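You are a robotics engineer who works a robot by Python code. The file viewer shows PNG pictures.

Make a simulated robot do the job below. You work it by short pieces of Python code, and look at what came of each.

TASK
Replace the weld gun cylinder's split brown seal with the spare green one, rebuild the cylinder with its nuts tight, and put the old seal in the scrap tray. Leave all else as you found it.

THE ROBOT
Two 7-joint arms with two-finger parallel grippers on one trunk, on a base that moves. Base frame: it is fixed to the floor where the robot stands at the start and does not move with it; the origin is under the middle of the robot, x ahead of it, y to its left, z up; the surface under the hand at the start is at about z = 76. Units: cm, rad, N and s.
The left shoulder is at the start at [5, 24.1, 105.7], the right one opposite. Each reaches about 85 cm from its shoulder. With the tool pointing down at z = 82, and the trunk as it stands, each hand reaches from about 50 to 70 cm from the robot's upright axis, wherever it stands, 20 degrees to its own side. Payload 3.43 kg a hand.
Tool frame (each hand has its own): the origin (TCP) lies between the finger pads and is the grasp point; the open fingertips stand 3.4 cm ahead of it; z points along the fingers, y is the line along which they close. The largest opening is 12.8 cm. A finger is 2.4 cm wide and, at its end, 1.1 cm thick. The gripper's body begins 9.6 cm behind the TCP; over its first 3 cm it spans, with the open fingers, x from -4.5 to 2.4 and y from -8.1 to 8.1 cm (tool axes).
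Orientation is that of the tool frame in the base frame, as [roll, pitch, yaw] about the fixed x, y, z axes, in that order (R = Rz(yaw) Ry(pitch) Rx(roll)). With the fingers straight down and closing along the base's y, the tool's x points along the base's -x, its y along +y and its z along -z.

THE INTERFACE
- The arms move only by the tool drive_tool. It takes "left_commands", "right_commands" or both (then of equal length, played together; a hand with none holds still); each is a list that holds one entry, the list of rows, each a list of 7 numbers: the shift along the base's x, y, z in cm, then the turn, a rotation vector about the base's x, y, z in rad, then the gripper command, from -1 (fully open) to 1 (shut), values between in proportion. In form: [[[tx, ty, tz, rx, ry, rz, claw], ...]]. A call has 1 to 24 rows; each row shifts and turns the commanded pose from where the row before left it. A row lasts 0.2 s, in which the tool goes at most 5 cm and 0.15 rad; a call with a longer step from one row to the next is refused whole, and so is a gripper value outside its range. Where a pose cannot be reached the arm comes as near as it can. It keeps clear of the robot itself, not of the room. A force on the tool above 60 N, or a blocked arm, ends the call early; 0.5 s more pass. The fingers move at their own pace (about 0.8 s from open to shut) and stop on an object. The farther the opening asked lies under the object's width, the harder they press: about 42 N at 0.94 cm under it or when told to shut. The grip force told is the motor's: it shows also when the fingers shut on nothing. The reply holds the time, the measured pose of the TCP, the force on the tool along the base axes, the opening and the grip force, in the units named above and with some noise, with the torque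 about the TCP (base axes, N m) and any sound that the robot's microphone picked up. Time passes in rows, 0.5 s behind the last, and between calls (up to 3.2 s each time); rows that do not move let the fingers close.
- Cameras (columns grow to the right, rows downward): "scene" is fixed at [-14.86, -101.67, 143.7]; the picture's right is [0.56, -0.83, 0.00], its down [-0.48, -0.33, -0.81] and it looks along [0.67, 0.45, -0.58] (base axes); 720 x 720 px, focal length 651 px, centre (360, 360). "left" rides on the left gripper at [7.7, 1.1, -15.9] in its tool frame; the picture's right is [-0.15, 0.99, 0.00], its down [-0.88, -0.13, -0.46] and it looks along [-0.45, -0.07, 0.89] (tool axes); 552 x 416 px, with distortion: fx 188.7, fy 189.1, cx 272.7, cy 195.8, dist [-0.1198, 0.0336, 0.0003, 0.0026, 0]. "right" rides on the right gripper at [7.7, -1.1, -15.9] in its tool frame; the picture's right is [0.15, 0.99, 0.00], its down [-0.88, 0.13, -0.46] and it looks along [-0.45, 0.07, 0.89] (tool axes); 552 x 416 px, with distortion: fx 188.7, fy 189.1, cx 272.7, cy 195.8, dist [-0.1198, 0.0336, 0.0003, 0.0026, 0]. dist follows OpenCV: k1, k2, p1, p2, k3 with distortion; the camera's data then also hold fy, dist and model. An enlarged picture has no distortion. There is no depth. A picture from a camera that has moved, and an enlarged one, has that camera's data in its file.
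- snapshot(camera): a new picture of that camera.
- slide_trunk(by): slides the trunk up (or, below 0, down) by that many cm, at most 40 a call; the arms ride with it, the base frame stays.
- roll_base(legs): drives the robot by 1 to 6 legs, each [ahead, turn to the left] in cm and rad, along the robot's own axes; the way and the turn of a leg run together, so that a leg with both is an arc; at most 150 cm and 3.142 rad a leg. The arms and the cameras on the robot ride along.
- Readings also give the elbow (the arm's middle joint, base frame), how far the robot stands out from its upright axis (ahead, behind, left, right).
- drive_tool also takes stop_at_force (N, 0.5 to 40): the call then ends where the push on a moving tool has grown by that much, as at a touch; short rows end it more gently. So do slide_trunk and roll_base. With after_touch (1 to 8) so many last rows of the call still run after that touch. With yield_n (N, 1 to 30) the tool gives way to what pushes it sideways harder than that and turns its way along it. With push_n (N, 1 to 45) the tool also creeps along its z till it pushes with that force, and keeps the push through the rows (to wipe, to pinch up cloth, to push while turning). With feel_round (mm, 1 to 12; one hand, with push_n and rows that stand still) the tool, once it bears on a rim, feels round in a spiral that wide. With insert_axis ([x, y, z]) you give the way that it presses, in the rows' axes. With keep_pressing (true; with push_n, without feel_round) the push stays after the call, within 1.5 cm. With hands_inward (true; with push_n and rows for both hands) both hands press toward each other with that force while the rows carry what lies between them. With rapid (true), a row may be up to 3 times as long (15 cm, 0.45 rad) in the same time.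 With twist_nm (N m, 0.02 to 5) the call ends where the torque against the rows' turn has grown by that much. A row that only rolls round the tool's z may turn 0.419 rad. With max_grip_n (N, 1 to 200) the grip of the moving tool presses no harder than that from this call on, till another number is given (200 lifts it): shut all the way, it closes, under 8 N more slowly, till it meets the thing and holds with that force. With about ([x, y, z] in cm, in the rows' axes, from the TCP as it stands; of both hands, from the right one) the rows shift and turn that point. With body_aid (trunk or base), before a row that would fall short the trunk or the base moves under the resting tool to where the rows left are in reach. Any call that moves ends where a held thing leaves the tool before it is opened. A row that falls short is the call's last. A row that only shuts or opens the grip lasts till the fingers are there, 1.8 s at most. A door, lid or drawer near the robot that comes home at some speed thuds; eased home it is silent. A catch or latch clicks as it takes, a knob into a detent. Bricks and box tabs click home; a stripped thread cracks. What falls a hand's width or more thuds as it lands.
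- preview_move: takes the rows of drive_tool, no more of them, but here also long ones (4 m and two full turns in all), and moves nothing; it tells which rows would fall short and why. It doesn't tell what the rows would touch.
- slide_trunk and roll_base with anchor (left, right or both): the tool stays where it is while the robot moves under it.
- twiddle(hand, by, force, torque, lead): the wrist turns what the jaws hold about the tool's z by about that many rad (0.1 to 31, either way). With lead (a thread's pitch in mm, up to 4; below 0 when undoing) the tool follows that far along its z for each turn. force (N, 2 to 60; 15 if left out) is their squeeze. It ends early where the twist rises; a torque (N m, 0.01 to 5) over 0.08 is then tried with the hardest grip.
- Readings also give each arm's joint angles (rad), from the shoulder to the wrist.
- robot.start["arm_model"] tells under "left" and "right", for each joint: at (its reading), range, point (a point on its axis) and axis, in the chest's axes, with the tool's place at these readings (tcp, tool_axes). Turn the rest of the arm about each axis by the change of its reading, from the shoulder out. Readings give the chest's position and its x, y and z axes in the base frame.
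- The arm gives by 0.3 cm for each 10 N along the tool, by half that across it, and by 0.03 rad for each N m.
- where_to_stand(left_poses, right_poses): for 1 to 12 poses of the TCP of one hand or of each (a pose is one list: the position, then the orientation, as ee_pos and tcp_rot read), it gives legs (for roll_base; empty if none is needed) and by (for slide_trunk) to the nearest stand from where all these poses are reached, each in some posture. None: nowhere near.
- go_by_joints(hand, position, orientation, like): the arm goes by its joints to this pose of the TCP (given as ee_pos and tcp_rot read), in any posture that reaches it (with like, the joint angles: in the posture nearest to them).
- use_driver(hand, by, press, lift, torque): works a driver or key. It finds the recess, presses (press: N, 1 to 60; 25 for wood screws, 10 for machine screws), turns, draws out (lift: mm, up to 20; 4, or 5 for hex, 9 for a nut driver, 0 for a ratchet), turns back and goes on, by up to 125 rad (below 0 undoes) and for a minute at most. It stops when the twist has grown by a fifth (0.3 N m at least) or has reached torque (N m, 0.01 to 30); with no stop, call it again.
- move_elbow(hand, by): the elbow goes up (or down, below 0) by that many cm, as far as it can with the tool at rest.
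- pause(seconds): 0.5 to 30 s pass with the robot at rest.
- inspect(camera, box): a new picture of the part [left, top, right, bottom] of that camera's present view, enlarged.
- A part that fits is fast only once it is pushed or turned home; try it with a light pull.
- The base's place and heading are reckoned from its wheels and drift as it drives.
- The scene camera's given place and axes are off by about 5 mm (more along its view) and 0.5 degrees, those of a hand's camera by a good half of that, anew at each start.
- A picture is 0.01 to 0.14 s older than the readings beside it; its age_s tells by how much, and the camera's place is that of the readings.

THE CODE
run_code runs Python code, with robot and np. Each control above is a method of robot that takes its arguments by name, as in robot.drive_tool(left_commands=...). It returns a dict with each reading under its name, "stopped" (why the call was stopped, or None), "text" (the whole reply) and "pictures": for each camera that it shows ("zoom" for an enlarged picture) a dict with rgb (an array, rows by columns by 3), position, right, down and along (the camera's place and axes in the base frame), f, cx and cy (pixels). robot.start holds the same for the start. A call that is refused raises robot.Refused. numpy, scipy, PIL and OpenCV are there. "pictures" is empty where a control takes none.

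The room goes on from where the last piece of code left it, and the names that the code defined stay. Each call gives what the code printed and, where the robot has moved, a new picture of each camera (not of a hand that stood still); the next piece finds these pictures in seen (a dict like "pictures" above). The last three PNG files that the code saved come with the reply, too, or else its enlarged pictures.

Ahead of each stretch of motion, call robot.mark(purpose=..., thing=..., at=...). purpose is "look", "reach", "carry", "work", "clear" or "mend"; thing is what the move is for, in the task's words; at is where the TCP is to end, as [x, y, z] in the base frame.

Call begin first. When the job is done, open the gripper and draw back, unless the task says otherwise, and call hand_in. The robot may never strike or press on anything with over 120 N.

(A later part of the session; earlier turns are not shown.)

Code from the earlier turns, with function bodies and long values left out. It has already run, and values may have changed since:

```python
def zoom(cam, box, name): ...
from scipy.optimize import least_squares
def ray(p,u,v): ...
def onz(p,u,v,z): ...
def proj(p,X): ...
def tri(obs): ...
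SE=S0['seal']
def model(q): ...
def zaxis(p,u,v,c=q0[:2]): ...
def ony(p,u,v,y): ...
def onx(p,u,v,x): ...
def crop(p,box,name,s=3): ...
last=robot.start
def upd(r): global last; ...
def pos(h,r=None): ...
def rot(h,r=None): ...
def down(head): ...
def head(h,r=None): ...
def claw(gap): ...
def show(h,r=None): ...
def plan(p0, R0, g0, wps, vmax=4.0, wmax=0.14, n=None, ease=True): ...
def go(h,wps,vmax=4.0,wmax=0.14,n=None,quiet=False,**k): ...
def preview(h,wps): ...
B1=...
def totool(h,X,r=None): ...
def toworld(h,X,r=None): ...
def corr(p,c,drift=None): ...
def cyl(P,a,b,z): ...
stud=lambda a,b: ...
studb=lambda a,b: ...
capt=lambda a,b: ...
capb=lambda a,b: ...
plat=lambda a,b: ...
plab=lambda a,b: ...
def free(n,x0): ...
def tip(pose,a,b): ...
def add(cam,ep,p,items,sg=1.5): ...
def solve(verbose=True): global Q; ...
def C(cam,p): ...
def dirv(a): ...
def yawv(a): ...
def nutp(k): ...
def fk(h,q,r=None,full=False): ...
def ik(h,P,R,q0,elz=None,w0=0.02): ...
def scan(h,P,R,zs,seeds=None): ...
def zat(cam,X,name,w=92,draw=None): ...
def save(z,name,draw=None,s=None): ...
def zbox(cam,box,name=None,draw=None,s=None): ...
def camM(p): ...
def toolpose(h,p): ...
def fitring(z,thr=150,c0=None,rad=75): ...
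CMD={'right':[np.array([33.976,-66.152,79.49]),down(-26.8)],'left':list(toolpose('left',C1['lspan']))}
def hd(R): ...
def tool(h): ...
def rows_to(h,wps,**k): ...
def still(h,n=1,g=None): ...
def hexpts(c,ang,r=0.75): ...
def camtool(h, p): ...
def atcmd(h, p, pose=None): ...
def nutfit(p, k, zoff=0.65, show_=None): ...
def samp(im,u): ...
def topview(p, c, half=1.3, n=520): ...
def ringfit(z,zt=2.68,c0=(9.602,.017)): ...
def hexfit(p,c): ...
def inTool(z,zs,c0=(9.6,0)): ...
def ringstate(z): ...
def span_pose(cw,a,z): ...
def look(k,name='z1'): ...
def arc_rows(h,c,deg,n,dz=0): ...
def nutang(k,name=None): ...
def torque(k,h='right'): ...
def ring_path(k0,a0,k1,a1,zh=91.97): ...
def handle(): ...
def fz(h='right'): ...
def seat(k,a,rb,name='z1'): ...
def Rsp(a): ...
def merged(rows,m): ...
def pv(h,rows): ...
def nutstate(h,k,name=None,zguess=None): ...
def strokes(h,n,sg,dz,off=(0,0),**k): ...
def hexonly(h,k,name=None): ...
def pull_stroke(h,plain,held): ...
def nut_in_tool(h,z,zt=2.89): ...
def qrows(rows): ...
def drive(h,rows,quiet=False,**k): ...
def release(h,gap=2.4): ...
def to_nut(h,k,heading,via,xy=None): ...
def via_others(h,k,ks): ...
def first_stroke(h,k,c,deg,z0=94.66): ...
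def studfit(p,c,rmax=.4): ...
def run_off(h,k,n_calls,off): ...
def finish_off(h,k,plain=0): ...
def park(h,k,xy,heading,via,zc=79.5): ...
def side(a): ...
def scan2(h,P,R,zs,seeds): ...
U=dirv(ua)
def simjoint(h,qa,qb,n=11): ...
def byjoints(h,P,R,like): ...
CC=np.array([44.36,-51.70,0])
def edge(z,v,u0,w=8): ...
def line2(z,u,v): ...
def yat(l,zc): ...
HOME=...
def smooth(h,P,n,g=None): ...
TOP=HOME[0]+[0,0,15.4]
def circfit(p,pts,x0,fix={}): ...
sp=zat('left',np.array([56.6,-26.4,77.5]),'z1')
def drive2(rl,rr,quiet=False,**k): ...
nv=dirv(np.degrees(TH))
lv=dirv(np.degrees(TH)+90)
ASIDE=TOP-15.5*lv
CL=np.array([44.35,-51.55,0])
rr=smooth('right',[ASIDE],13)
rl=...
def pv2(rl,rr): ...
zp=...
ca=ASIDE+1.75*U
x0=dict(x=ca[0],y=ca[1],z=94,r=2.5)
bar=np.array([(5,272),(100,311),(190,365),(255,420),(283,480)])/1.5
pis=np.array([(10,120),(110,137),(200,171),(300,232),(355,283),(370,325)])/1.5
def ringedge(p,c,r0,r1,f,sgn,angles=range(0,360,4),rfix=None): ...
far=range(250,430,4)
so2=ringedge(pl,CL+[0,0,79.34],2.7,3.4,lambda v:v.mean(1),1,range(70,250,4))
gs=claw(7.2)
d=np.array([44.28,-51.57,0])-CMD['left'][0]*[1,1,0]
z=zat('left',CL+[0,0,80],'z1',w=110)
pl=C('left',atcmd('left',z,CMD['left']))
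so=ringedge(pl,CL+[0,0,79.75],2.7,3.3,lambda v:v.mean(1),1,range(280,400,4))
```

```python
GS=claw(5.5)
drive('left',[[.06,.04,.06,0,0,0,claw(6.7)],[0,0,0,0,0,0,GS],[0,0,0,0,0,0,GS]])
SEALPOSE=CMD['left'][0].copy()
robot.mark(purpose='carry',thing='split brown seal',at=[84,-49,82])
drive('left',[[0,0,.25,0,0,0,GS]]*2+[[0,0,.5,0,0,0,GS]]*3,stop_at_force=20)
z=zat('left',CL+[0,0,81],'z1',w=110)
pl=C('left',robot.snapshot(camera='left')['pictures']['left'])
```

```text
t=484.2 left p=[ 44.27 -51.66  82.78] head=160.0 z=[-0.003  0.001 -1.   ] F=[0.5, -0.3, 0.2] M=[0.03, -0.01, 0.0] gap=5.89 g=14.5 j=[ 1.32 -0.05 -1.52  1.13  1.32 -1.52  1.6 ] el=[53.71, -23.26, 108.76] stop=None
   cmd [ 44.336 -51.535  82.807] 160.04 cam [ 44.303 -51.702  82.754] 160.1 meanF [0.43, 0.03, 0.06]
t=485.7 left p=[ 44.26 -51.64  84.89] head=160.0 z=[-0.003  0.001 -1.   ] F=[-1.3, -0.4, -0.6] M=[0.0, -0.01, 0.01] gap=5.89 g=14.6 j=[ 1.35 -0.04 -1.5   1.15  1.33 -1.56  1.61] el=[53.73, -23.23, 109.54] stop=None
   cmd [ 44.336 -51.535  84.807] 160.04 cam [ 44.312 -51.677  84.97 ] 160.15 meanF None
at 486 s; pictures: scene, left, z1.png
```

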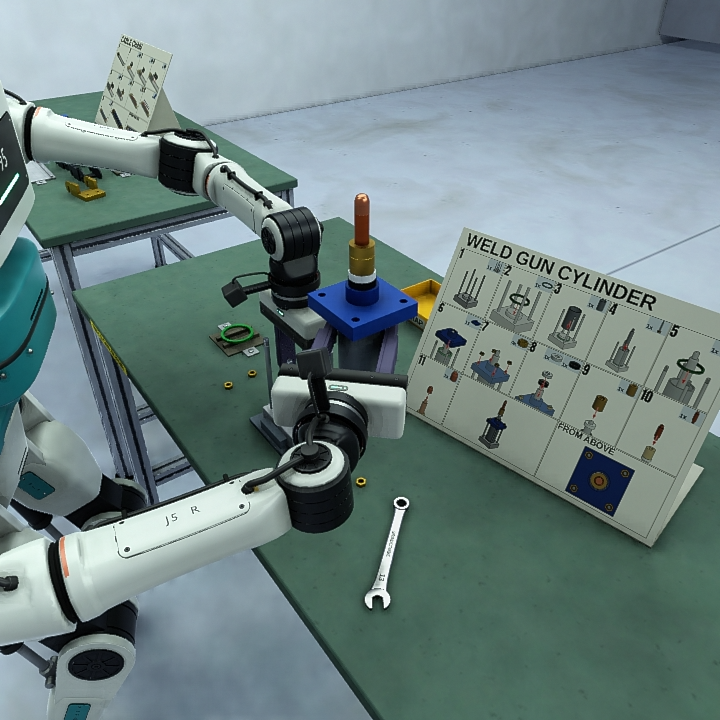

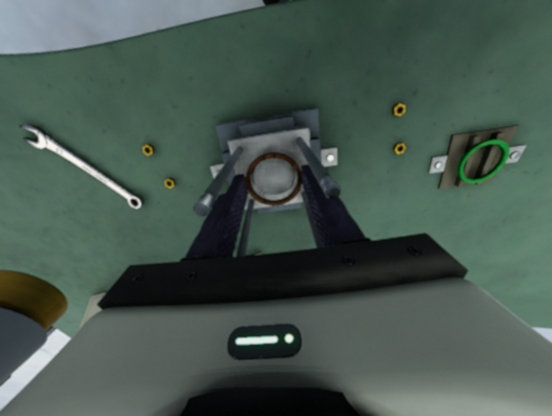

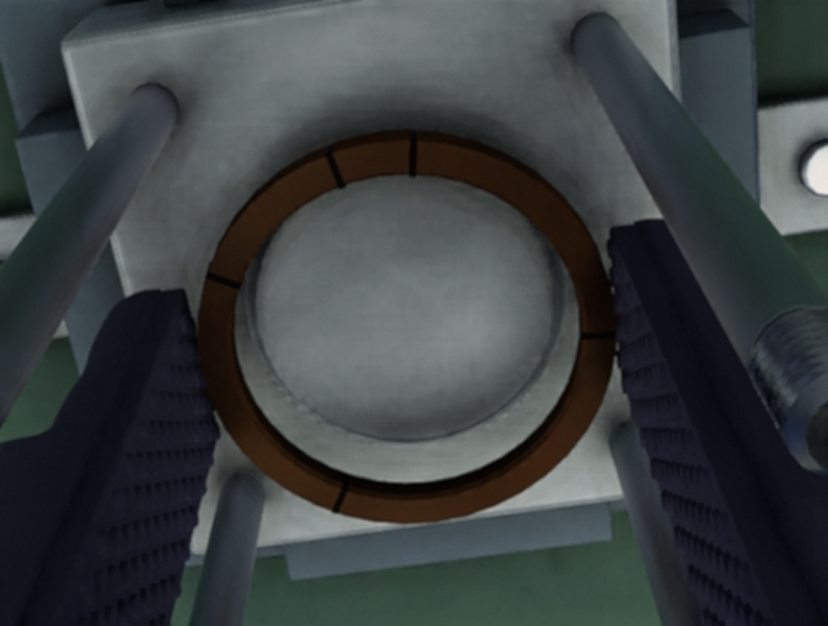

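```python
gr=lambda v:v[:,1]-(v[:,0]+v[:,2])/2
sp2=zat('left',np.array([56.6,-26.4,77.3]),'z1')
def greentop(p,z,c=(56.7,-26.3)):
    # on the far side the outer silhouette is the top edge; on the near side the inner one is
    a0=int(np.degrees(np.arctan2(c[1]-p['position'][1],c[0]-p['position'][0])));c=np.r_[c,z]
    im=p['rgb'].astype(float);t=np.arange(2.2,3.5,.01)
    for it in range(3):
        X=[];Rr=[]
        for da in list(range(-75,76,4))+list(range(105,256,4)):
            a=np.radians(a0+da);P=c+np.c_[t*np.cos(a),t*np.sin(a),0*t];v=np.gradient(gr(samp(im,proj(p,P))))
            X.append(P[np.argmin(v) if da<90 else np.argmax(v),:2]);Rr.append(da<90)
        X=np.array(X);Rr=np.array(Rr);r=least_squares(lambda x:np.hypot(*(X-x[:2]).T)-np.where(Rr,x[2],x[2]-.46),[*c[:2],3.],loss='cauchy',f_scale=.02);c[:2]=r.x[:2]
    return c[:2].round(3),round(r.x[2],3),round(float(np.median(np.abs(r.fun))),3)
for zz in(77.0,77.3,77.6):
    print(zz,'park',greentop(C('left',B1['ls']),zz),'wait',greentop(C('left',sp),zz),'now',greentop(C('left',atcmd('left',sp2,CMD['left'])),zz),'scene',greentop(C('scene',SE),zz))
cE=C('scene',SE)
print('rail end top/bottom',onz(cE,247,421,76.3),[zaxis(cE,246,v,onz(cE,247,421,76.3)[:2]) for v in(399,421)], 'plate',[zaxis(cE,277,v,onz(cE,277,484,76.0)[:2]) for v in(472,484)])
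```

```text
77.0 park (array([ 56.726, -26.619]), np.float64(3.021), 0.009) wait (array([ 56.957, -26.21 ]), np.float64(3.035), 0.006) now (array([ 56.208, -27.033]), np.float64(3.001), 0.219) scene (array([ 56.201, -27.286]), np.float64(3.148), 0.284)
77.3 park (array([ 56.704, -26.504]), np.float64(2.998), 0.009) wait (array([ 56.864, -26.268]), np.float64(3.008), 0.008) now (array([ 57.173, -26.953]), np.float64(3.083), 0.314) scene (array([ 57.062, -25.922]), np.float64(3.01), 0.008)
77.6 park (array([ 56.679, -26.388]), np.float64(2.976), 0.006) wait (array([ 56.77 , -26.327]), np.float64(2.982), 0.008) now (array([ 56.76 , -26.079]), np.float64(3.01), 0.01) scene (array([ 56.739, -26.268]), np.float64(2.997), 0.007)
rail end top/bottom [ 52.89  -26.509  76.3  ] [(np.float64(76.96526965387517), np.float64(0.052753497203635834)), (np.float64(76.30404185015739), np.float64(0.02457480101835281))] plate [(np.float64(76.35950535255435), np.float64(0.04071376616107371)), (np.float64(76.0), np.float64(1.4210854715202004e-14))]
at 486 s; pictures: z1.png
```

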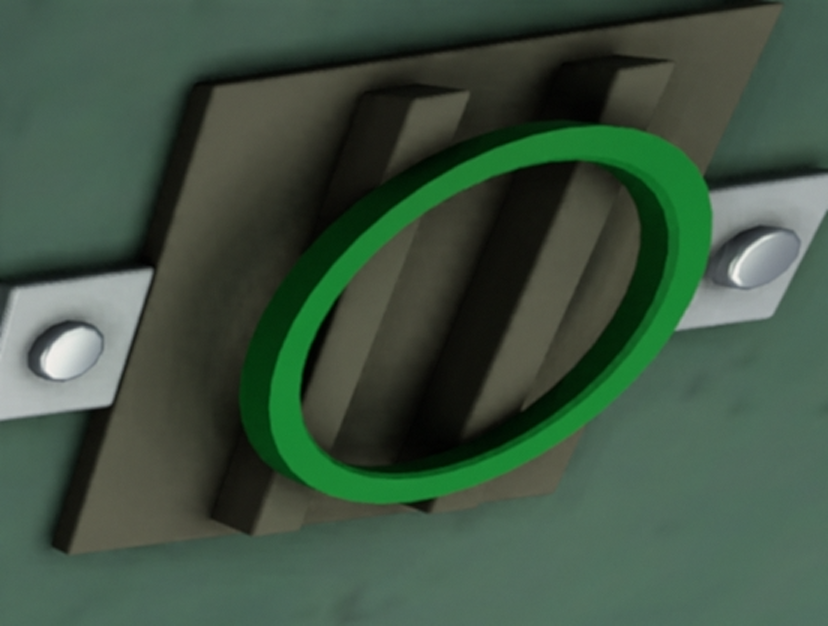

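```python
OLD=np.array([63,-37.7,0]);SPARE=np.array([56.75,-26.3,0])
robot.mark(purpose='carry',thing='split brown seal',at=list(OLD+[0,0,79.5]))
p=CMD['left'][0]*[1,1,0]
rows=rows_to('left',[(p+[0,0,97],None,None),(p+3*lv+1*nv+[0,0,98],None,None),(p+9*lv+5.5*nv+[0,0,97],None,None),(OLD+[0,0,87],None,None),(OLD+[0,0,80.3],None,None)],vmax=3)
if pv('left',rows):
    drive('left',rows)
    if not last['stopped']:
        drive('left',[[0,0,-.25,0,0,0,GS]]*2+[[0,0,-.12,0,0,0,GS]]*4,stop_at_force=2.5)
        z=zat('left',OLD+[0,0,76.5],'z1',w=110)
```

```text
every row is in reach
t=489.5 left p=[ 62.99 -37.8   80.41] head=160.0 z=[-0.003  0.001 -1.   ] F=[0.7, 0.2, -0.7] M=[0.0, -0.01, -0.01] gap=5.89 g=14.5 j=[ 1.23  0.53 -1.44  1.41  1.29 -1.48  1.29] el=[63.14, -7.55, 107.67] stop=None
   cmd [ 62.996 -37.705  80.297] 160.04 cam [ 63.168 -37.782  80.569] 160.19 meanF None
t=491.0 left p=[ 62.94 -37.79  79.58] head=160.1 z=[-0.001  0.001 -1.   ] F=[0.6, 0.3, 0.3] M=[-0.04, -0.09, 0.04] gap=5.89 g=14.5 j=[ 1.22  0.53 -1.44  1.4   1.28 -1.46  1.29] el=[63.21, -8.07, 106.94] stop=None
   cmd [ 62.996 -37.705  79.317] 160.04 cam [ 62.971 -37.855  79.714] 160.15 meanF None
at 491 s; pictures: scene, left, z1.png
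```

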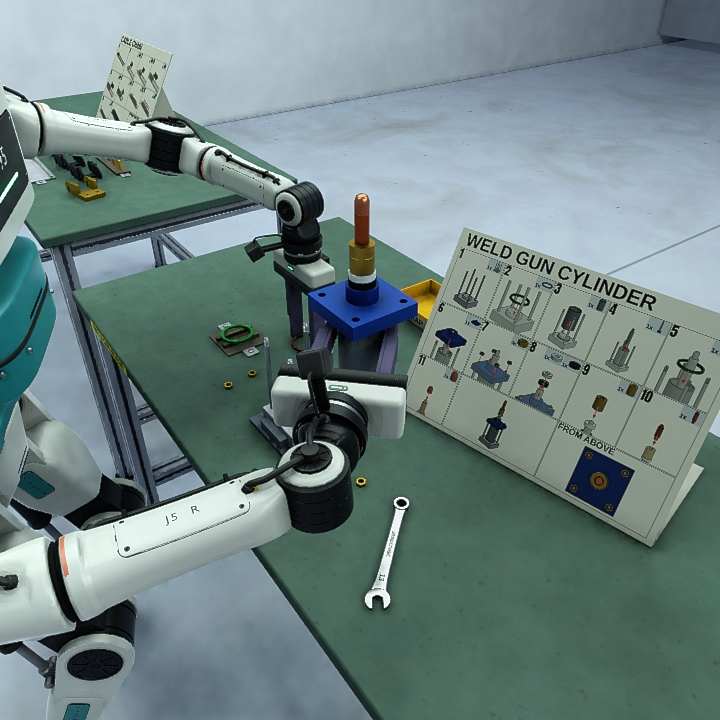

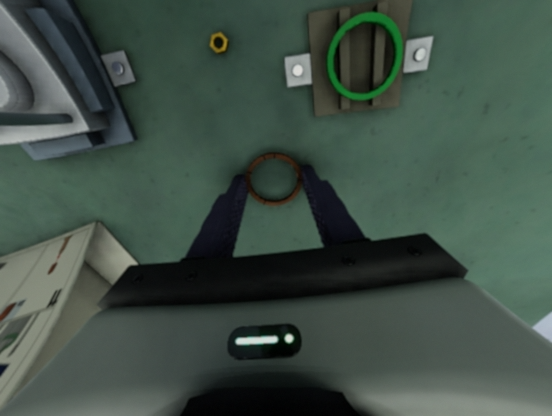

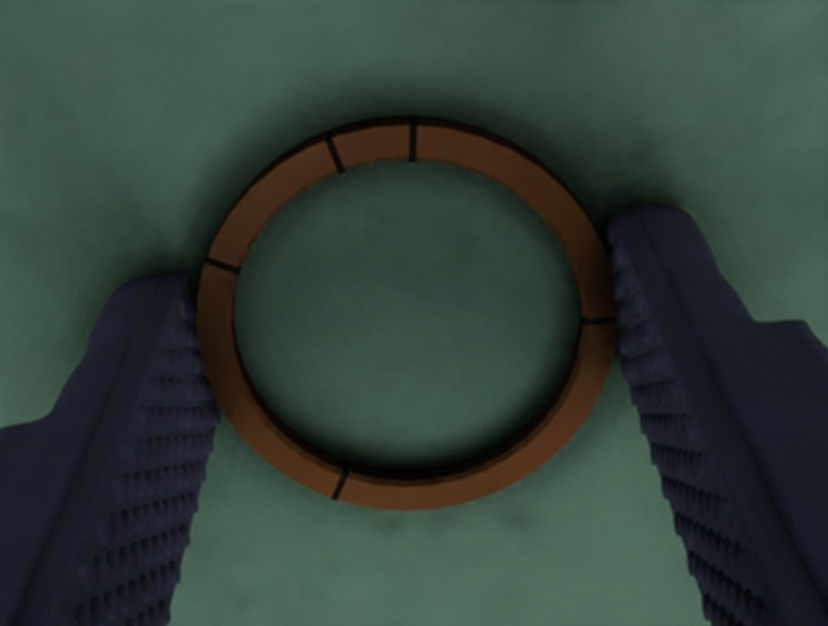

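```python
robot.mark(purpose='reach',thing='spare green seal',at=list(SPARE+[0,0,80.55]))
drive('left',[[0,0,0,0,0,0,gs]],quiet=True)
rows=rows_to('left',[(OLD+[0,0,82.5],None,None),((OLD+SPARE)/2+[0,0,84.5],None,None),(SPARE+[0,0,83.3],None,None),(SPARE+[0,0,81.6],None,None)],vmax=3)+still('left',3,gs)
if pv('left',rows):
    drive('left',rows);z=zat('left',SPARE+[0,0,77.5],'z1',w=110);pl=C('left',atcmd('left',z,CMD['left']))
    for zz in(77.4,77.55,77.7): print(zz,greentop(pl,zz))
    zs_=zat('scene',SPARE+[0,0,77.5],'z2')
```

```text
every row is in reach
t=494.1 left p=[ 56.54 -26.42  81.72] head=160.1 z=[-0.001  0.001 -1.   ] F=[0.8, 0.1, 0.0] M=[0.01, 0.02, -0.01] gap=7.19 g=0.1 j=[ 1.16  0.87 -1.44  2.01  1.26 -1.52  1.55] el=[64.66, 2.87, 107.57] stop=None
   cmd [ 56.746 -26.305  81.597] 160.04 cam [ 56.707 -26.226  81.798] 160.16 meanF [-0.11, 0.02, 0.1]
77.4 (array([ 56.836, -26.417]), np.float64(2.989), 0.009)
77.55 (array([ 56.78 , -26.387]), np.float64(2.967), 0.007)
77.7 (array([ 56.725, -26.359]), np.float64(2.946), 0.005)
at 494 s; pictures: scene, left, z1.png, z2.png
```

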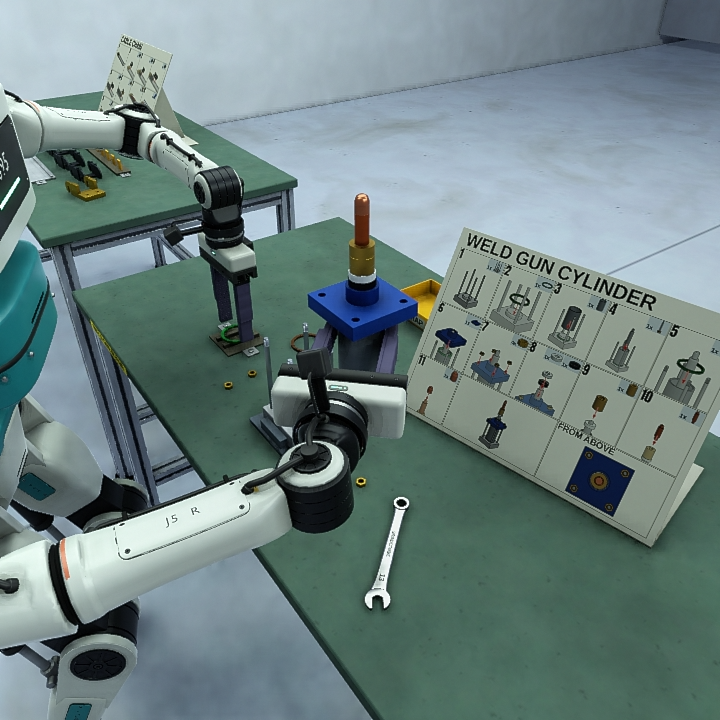

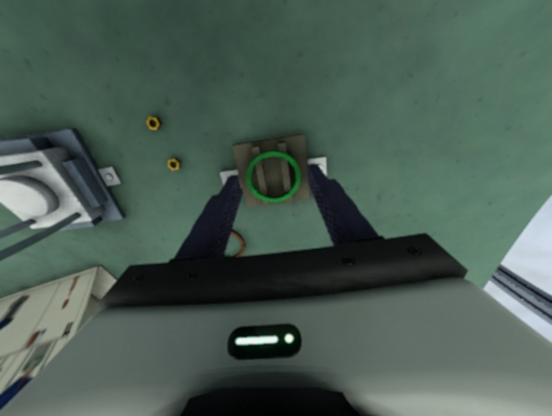

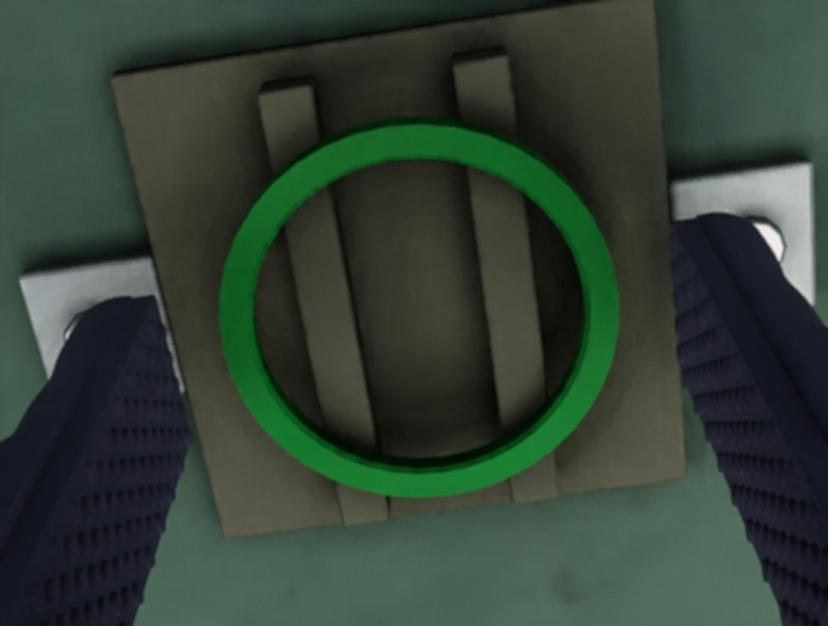

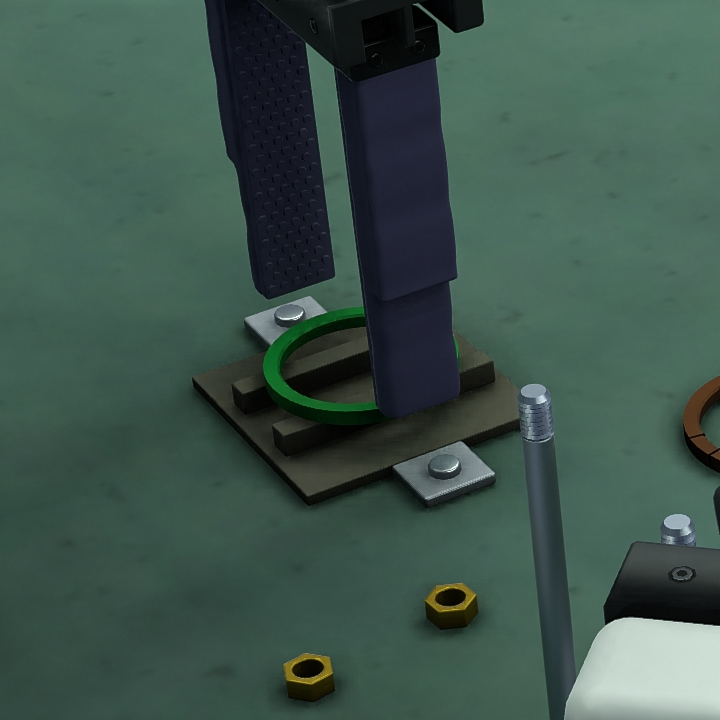

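```python
drive('left',[[.06,-.07,-.6,0,0,0,claw(6.8)],[0,0,-.4,0,0,0,claw(6.8)],[0,0,-.15,0,0,0,claw(6.8)],[0,0,0,0,0,0,GS],[0,0,0,0,0,0,GS]])
z=zat('left',SPARE+[0,0,77.5],'z1',w=110)
def seal_in_tool(z):
    ct=camtool('left',z);out=[]
    for zt in(2.9,3.1):
        c,r,e=ringedge(ct,[0,0,zt],2.6,3.3,gr,-1,range(125,236,3));c2,r2,e2=ringedge(ct,[0,0,zt],2.2,2.8,gr,1,list(range(-80,81,3)));out.append((zt,c[:2].round(3),r,c2[:2].round(3),r2))
    return out
print(seal_in_tool(z));pl=C('left',atcmd('left',z,CMD['left']))
for zz in(77.25,77.4,77.55): print(zz,greentop(pl,zz))
zs_=zat('scene',SPARE+[0,0,77.5],'z2')
```

```text
t=496.3 left p=[ 56.75 -26.6   80.37] head=160.1 z=[-0.003  0.005 -1.   ] F=[-0.1, -0.5, -0.8] M=[-0.01, 0.0, -0.02] gap=5.86 g=16.9 j=[ 1.14  0.86 -1.45  1.98  1.24 -1.5   1.54] el=[64.46, 2.78, 106.83] stop=None
   cmd [ 56.806 -26.375  80.447] 160.04 cam [ 56.84  -26.563  80.558] 160.14 meanF [0.3, 0.15, 0.31]
[(2.9, array([ 0.029, -0.072]), np.float64(3.037), array([ 0.055, -0.008]), np.float64(2.504)), (3.1, array([-0.054, -0.085]), np.float64(3.071), array([-0.032, -0.017]), np.float64(2.535))]
77.25 (array([ 56.898, -26.483]), np.float64(3.064), 0.014)
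77.4 (array([ 56.84 , -26.452]), np.float64(3.04), 0.012)
77.55 (array([ 56.781, -26.422]), np.float64(3.016), 0.014)
at 496 s; pictures: scene, left, z1.png, z2.png
```

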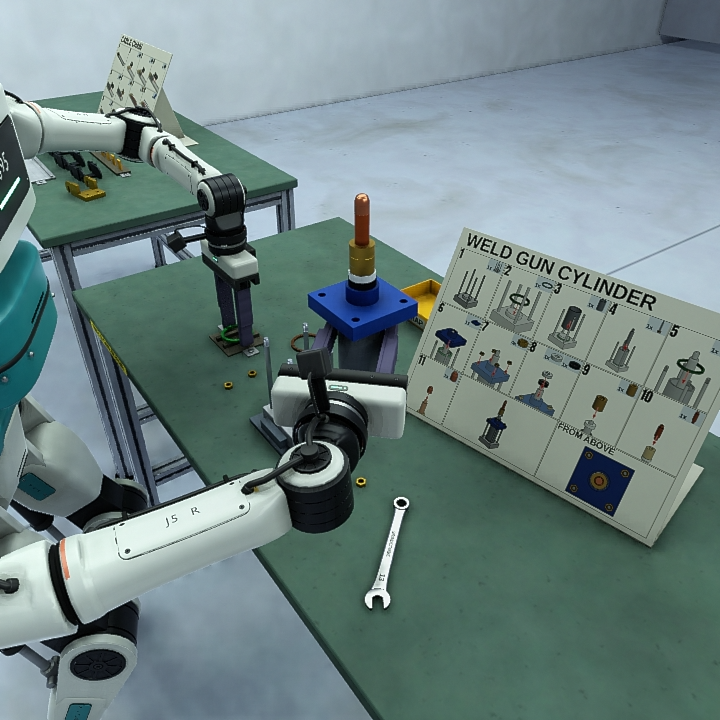

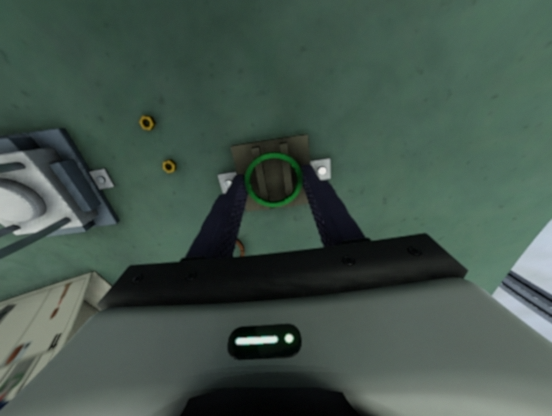

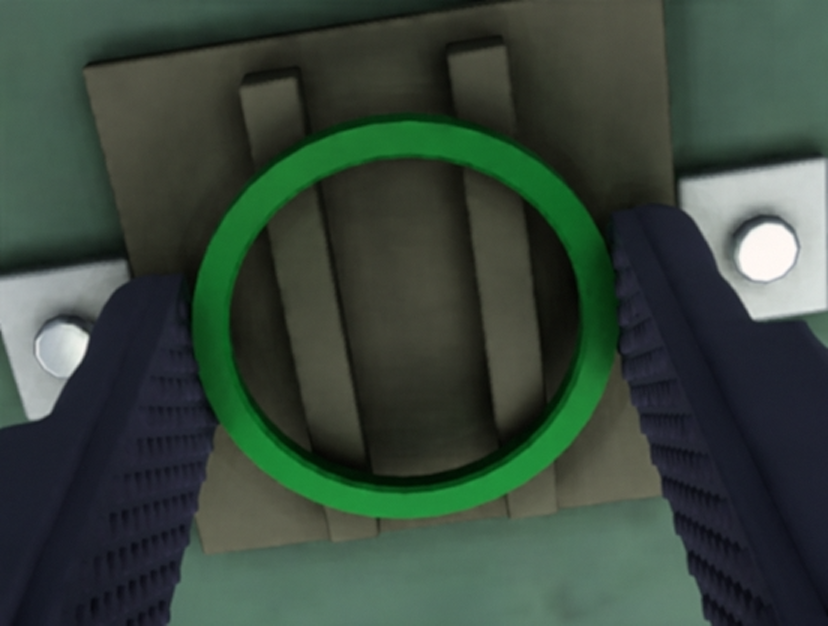

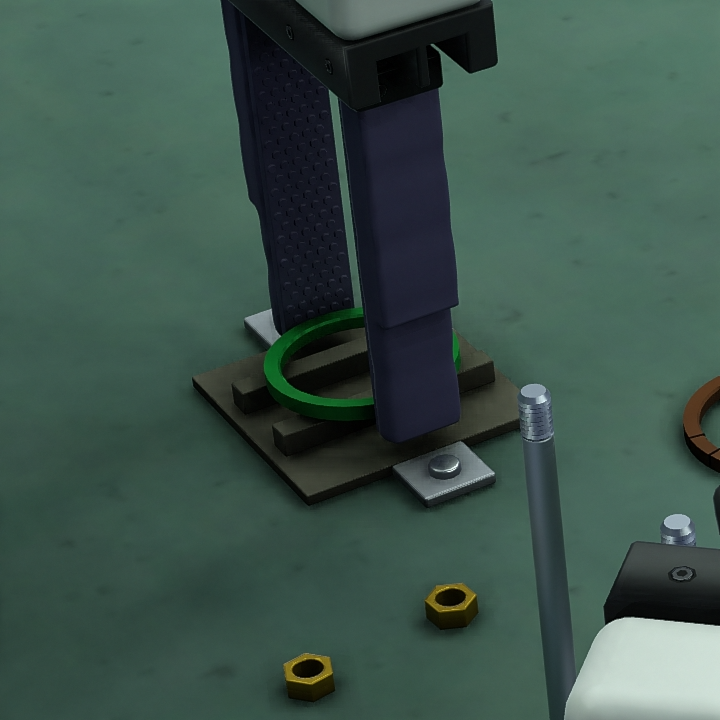

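```python
p=CMD['left'][0]*[1,1,0];tg=SEALPOSE*[1,1,0]
robot.mark(purpose='carry',thing='spare green seal',at=list(SEALPOSE))
rows=rows_to('left',[(p+[0,0,84],None,None),(tg+14*lv+1*nv+[0,0,96],None,None),(tg+8*lv+[0,0,98],None,None),(tg+1.0*lv+[0,0,97.8],None,None),(tg+[0,0,96.6],None,None)],vmax=3.3)
rows2=plan(tg+[0,0,96.6],CMD['left'][1],GS,[(tg+[0,0,84.3],None,None)],vmax=2.2)+still('left',3)
if pv('left',rows+rows2):
    drive('left',rows+rows2);z=zat('left',CL+[0,0,81],'z1',w=110);print(seal_in_tool(z))
```

```text
every row is in reach
t=501.0 left p=[ 44.27 -51.7   84.31] head=160.1 z=[-0.005 -0.002 -1.   ] F=[-0.6, -1.1, -0.5] M=[0.01, 0.01, -0.01] gap=5.86 g=16.5 j=[ 1.35 -0.04 -1.52  1.16  1.35 -1.53  1.62] el=[53.99, -22.73, 109.02] stop=None
   cmd [ 44.336 -51.535  84.297] 160.04 cam [ 44.327 -51.533  84.542] 160.12 meanF [0.1, -0.11, -0.27]
[(2.9, array([ 0.054, -0.083]), np.float64(3.03), array([ 0.045, -0.011]), np.float64(2.515)), (3.1, array([-0.034, -0.094]), np.float64(3.06), array([-0.041, -0.022]), np.float64(2.544))]
at 501 s; pictures: scene, left, z1.png
```

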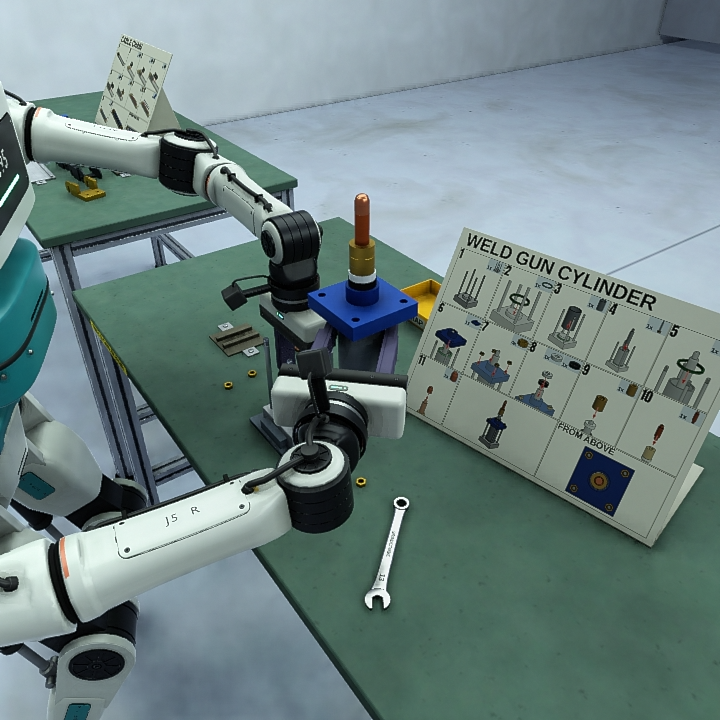

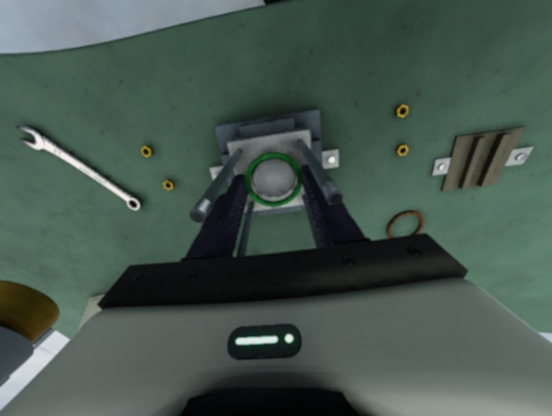

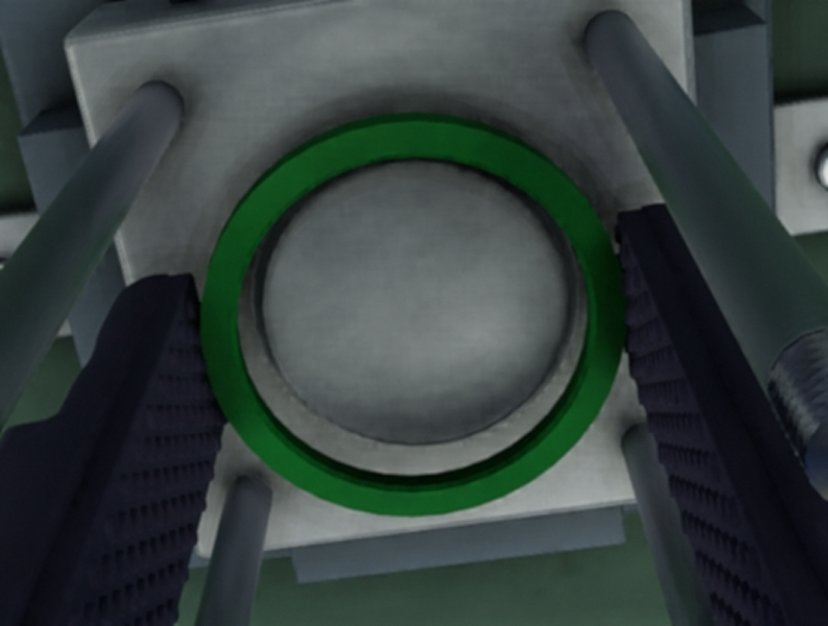

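```python
pl=C('left',atcmd('left',z,CMD['left']))
cb=np.mean([onz(pl,u/1.5,v/1.5,79.3) for u,v in[(160,106),(608,35),(250,497),(643,446)]],0)
sg_=ringedge(pl,np.r_[cb[:2],80.3],2.0,2.45,lambda v:v.mean(1),-1,range(265,416,4));sc_=CMD['left'][0]+CMD['left'][1].apply([.06,-.03,3.2])
print(cb,sg_,sc_)
off=np.clip((cb[:2]-sc_[:2])*.7,-.15,.15);print(off)
drive('left',[[off[0],off[1],-.3,0,0,0,GS]]+[[0,0,-.2,0,0,0,GS]]*4+[[0,0,-.1,0,0,0,GS]]*6,stop_at_force=5)
z=zat('left',CL+[0,0,80],'z1',w=110);print(seal_in_tool(z))
```

```text
[ 44.412 -51.558  79.3  ] (array([ 44.351, -51.567,  80.3  ]), np.float64(2.27), 0.01) [ 44.27  -51.542  81.097]
[ 0.1   -0.011]
t=503.4 left p=[ 44.38 -51.66  82.8 ] head=160.1 z=[-0.003  0.001 -1.   ] F=[-0.7, 0.2, 4.2] M=[0.19, -0.1, 0.01] gap=5.86 g=16.9 j=[ 1.32 -0.05 -1.53  1.13  1.33 -1.51  1.6 ] el=[53.86, -23.15, 108.53] stop=None
   cmd [ 44.436 -51.545  82.597] 160.04 cam [ 44.382 -51.715  82.88 ] 160.17 meanF None
[(2.9, array([ 0.034, -0.079]), np.float64(3.032), array([ 0.006, -0.006]), np.float64(2.591)), (3.1, array([-0.058, -0.089]), np.float64(3.057), array([-0.075, -0.017]), np.float64(2.617))]
at 503 s; pictures: scene, right, left, z1.png
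```

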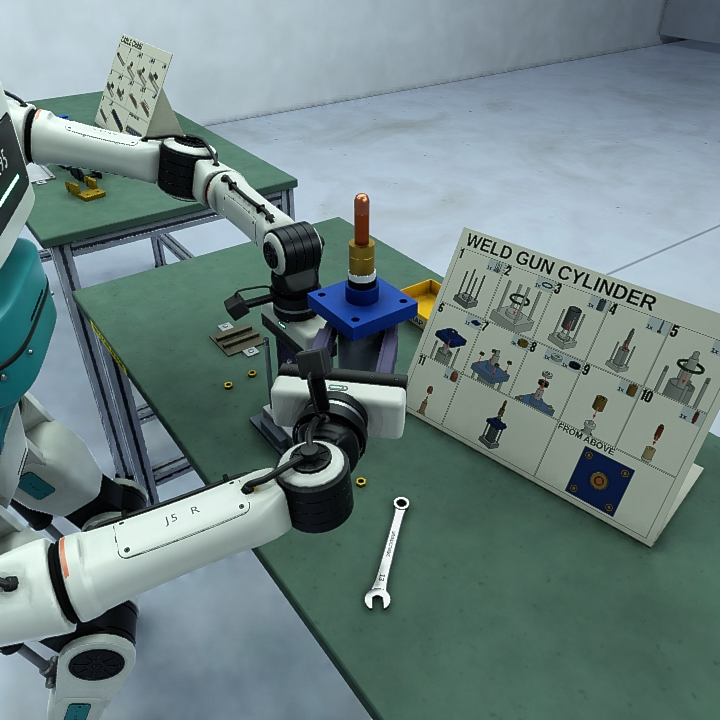

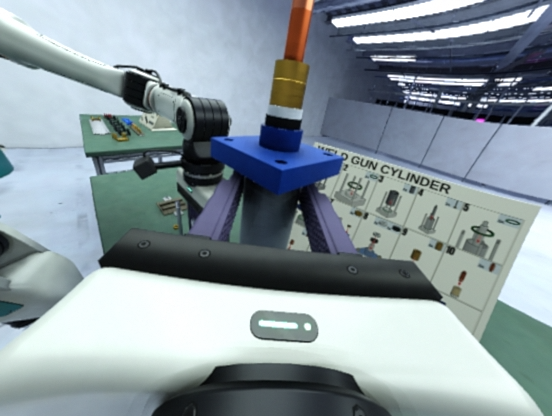

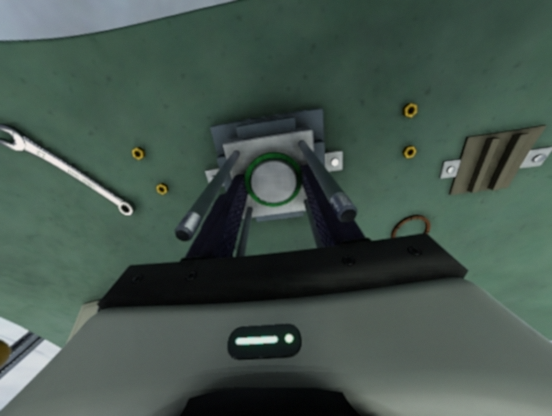

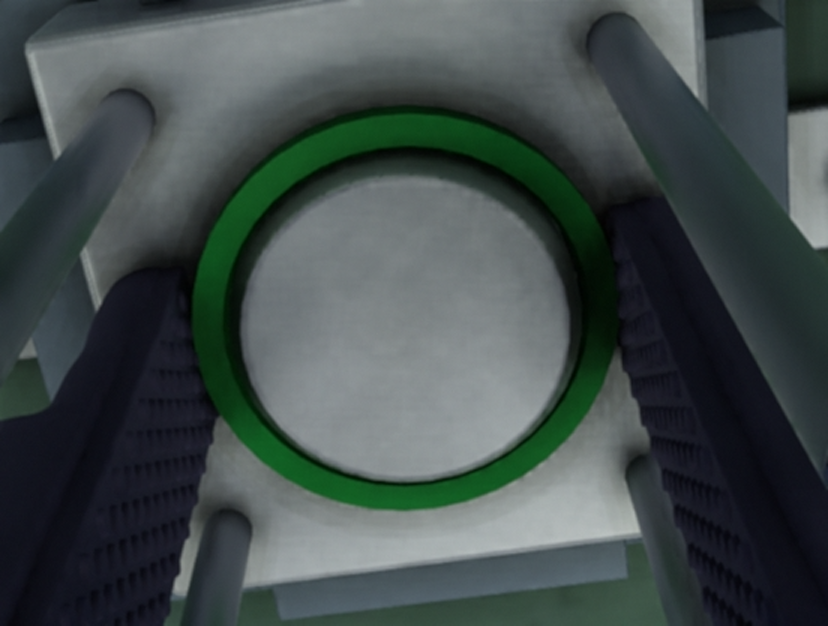

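```python
robot.mark(purpose='clear',thing='spare green seal',at=[54,-35.5,93])
drive('left',[[0,0,.15,0,0,0,gs],[0,0,0,0,0,0,gs]])
z=zat('left',CL+[0,0,80],'z1',w=110);pl=C('left',atcmd('left',z,CMD['left']))
sp_=ringedge(pl,np.r_[44.4,-51.55,80.3],2.0,2.45,lambda v:v.mean(1),-1,range(265,416,4));print('spigot',sp_)
for zz in(79.7,79.8,79.9): print(zz,ringedge(pl,CL+[0,0,zz],2.7,3.3,lambda v:v.mean(1),1,range(280,400,4)),ringedge(pl,CL+[0,0,zz],2.7,3.4,lambda v:v.mean(1),1,range(100,220,4)))
```

```text
t=504.3 left p=[ 44.43 -51.71  82.8 ] head=160.1 z=[-0.001  0.001 -1.   ] F=[0.4, -0.6, 1.5] M=[-0.07, -0.05, 0.0] gap=7.16 g=0.1 j=[ 1.32 -0.05 -1.53  1.13  1.33 -1.51  1.6 ] el=[53.45, -23.07, 108.64] stop=None
   cmd [ 44.436 -51.545  82.747] 160.04 cam [ 44.428 -51.698  82.774] 160.16 meanF None
spigot (array([ 44.452, -51.533,  80.3  ]), np.float64(2.242), 0.012)
79.7 (array([ 44.385, -51.498,  79.7  ]), np.float64(2.996), 0.001) (array([ 44.229, -51.422,  79.7  ]), np.float64(2.945), 0.004)
79.8 (array([ 44.35 , -51.479,  79.8  ]), np.float64(2.977), 0.003) (array([ 44.192, -51.403,  79.8  ]), np.float64(2.927), 0.002)
79.9 (array([ 44.305, -51.457,  79.9  ]), np.float64(2.966), 0.004) (array([ 44.162, -51.388,  79.9  ]), np.float64(2.917), 0.002)
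at 504 s; pictures: scene, right, left, z1.png
```

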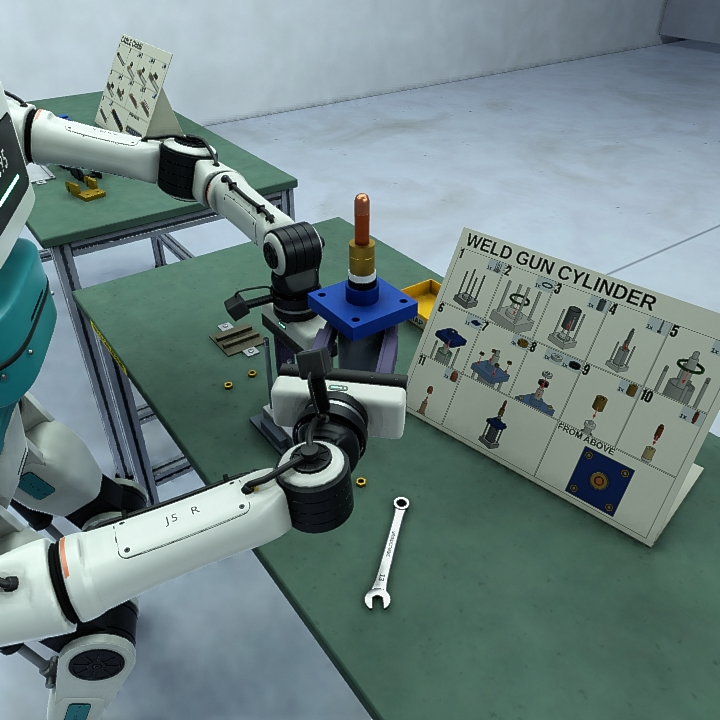

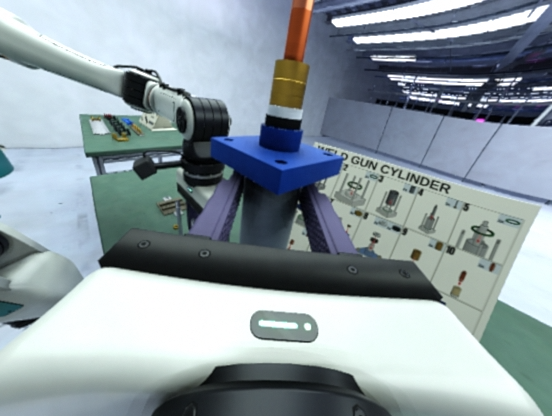

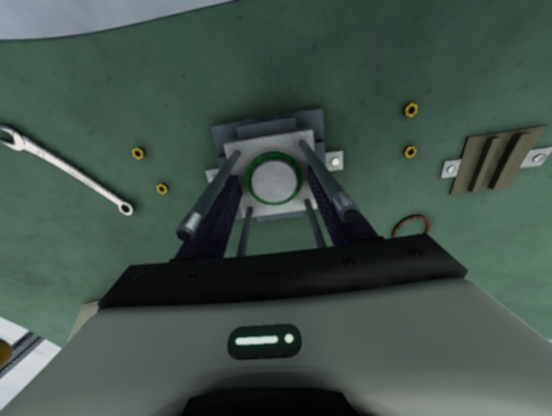

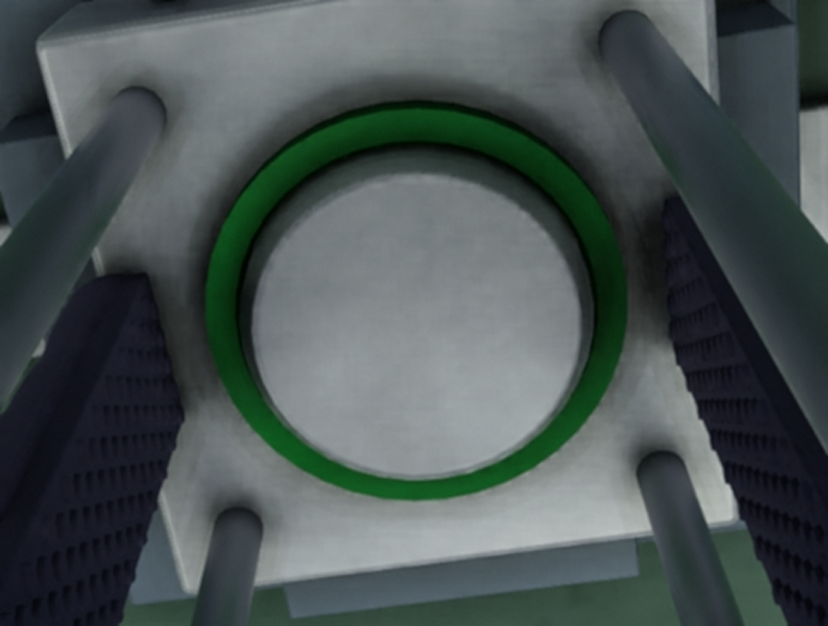

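```python
p=CMD['left'][0]*[1,1,0]
rl=rows_to('left',[(p+[0,0,85.5],None,None),(p+2*lv+[0,0,88.5],None,None),(p+12*lv+[0,0,92],None,None),([54,-35.5,93],None,None)],vmax=2.5)
rr=still('right',7)+smooth('right',[TOP],13)+still('right',2)
if pv2(rl,rr):
    robot.mark(purpose='carry',thing='barrel with cap and piston, back onto the base',at=list(HOME[0]))
    drive2(rl,rr)
    zl_=zat('left',CC+[0,0,80],'z1');zl2_=zat('left',CC+[0,0,95],'z2',w=140)
    zr3=zat('right',CMD['right'][0]+1.7*U+[0,0,3],'z3',w=150)
```

```text
every row is in reach
t=508.8 left p=[ 53.96 -35.53  92.99] head=160.1 z=[-0.003  0.001 -1.   ] F=[-0.4, 0.1, 0.3] M=[-0.01, 0.0, -0.01] gap=7.16 g=0.1 j=[ 1.43  0.57 -1.36  1.82  1.49 -1.72  1.65] el=[64.34, -7.63, 112.42] stop=None
   cmd [ 53.996 -35.505  92.997] [-0.3, 0.19, 0.12]
t=508.8 right p=[ 42.79 -52.31 102.74] head=158.1 z=[0.906 0.424 0.003] F=[-0.2, -0.2, -13.4] M=[-0.08, 0.28, 0.01] gap=5.72 g=41.6 j=[ 0.51  0.95 -0.7   1.98 -0.76  0.49 -1.31] el=[-8.3, -59.32, 99.96] stop=None
   cmd [ 42.763 -52.312 102.6  ] [-0.14, 0.07, -13.3]
at 509 s; pictures: scene, right, left, z1.png, z2.png, z3.png
```

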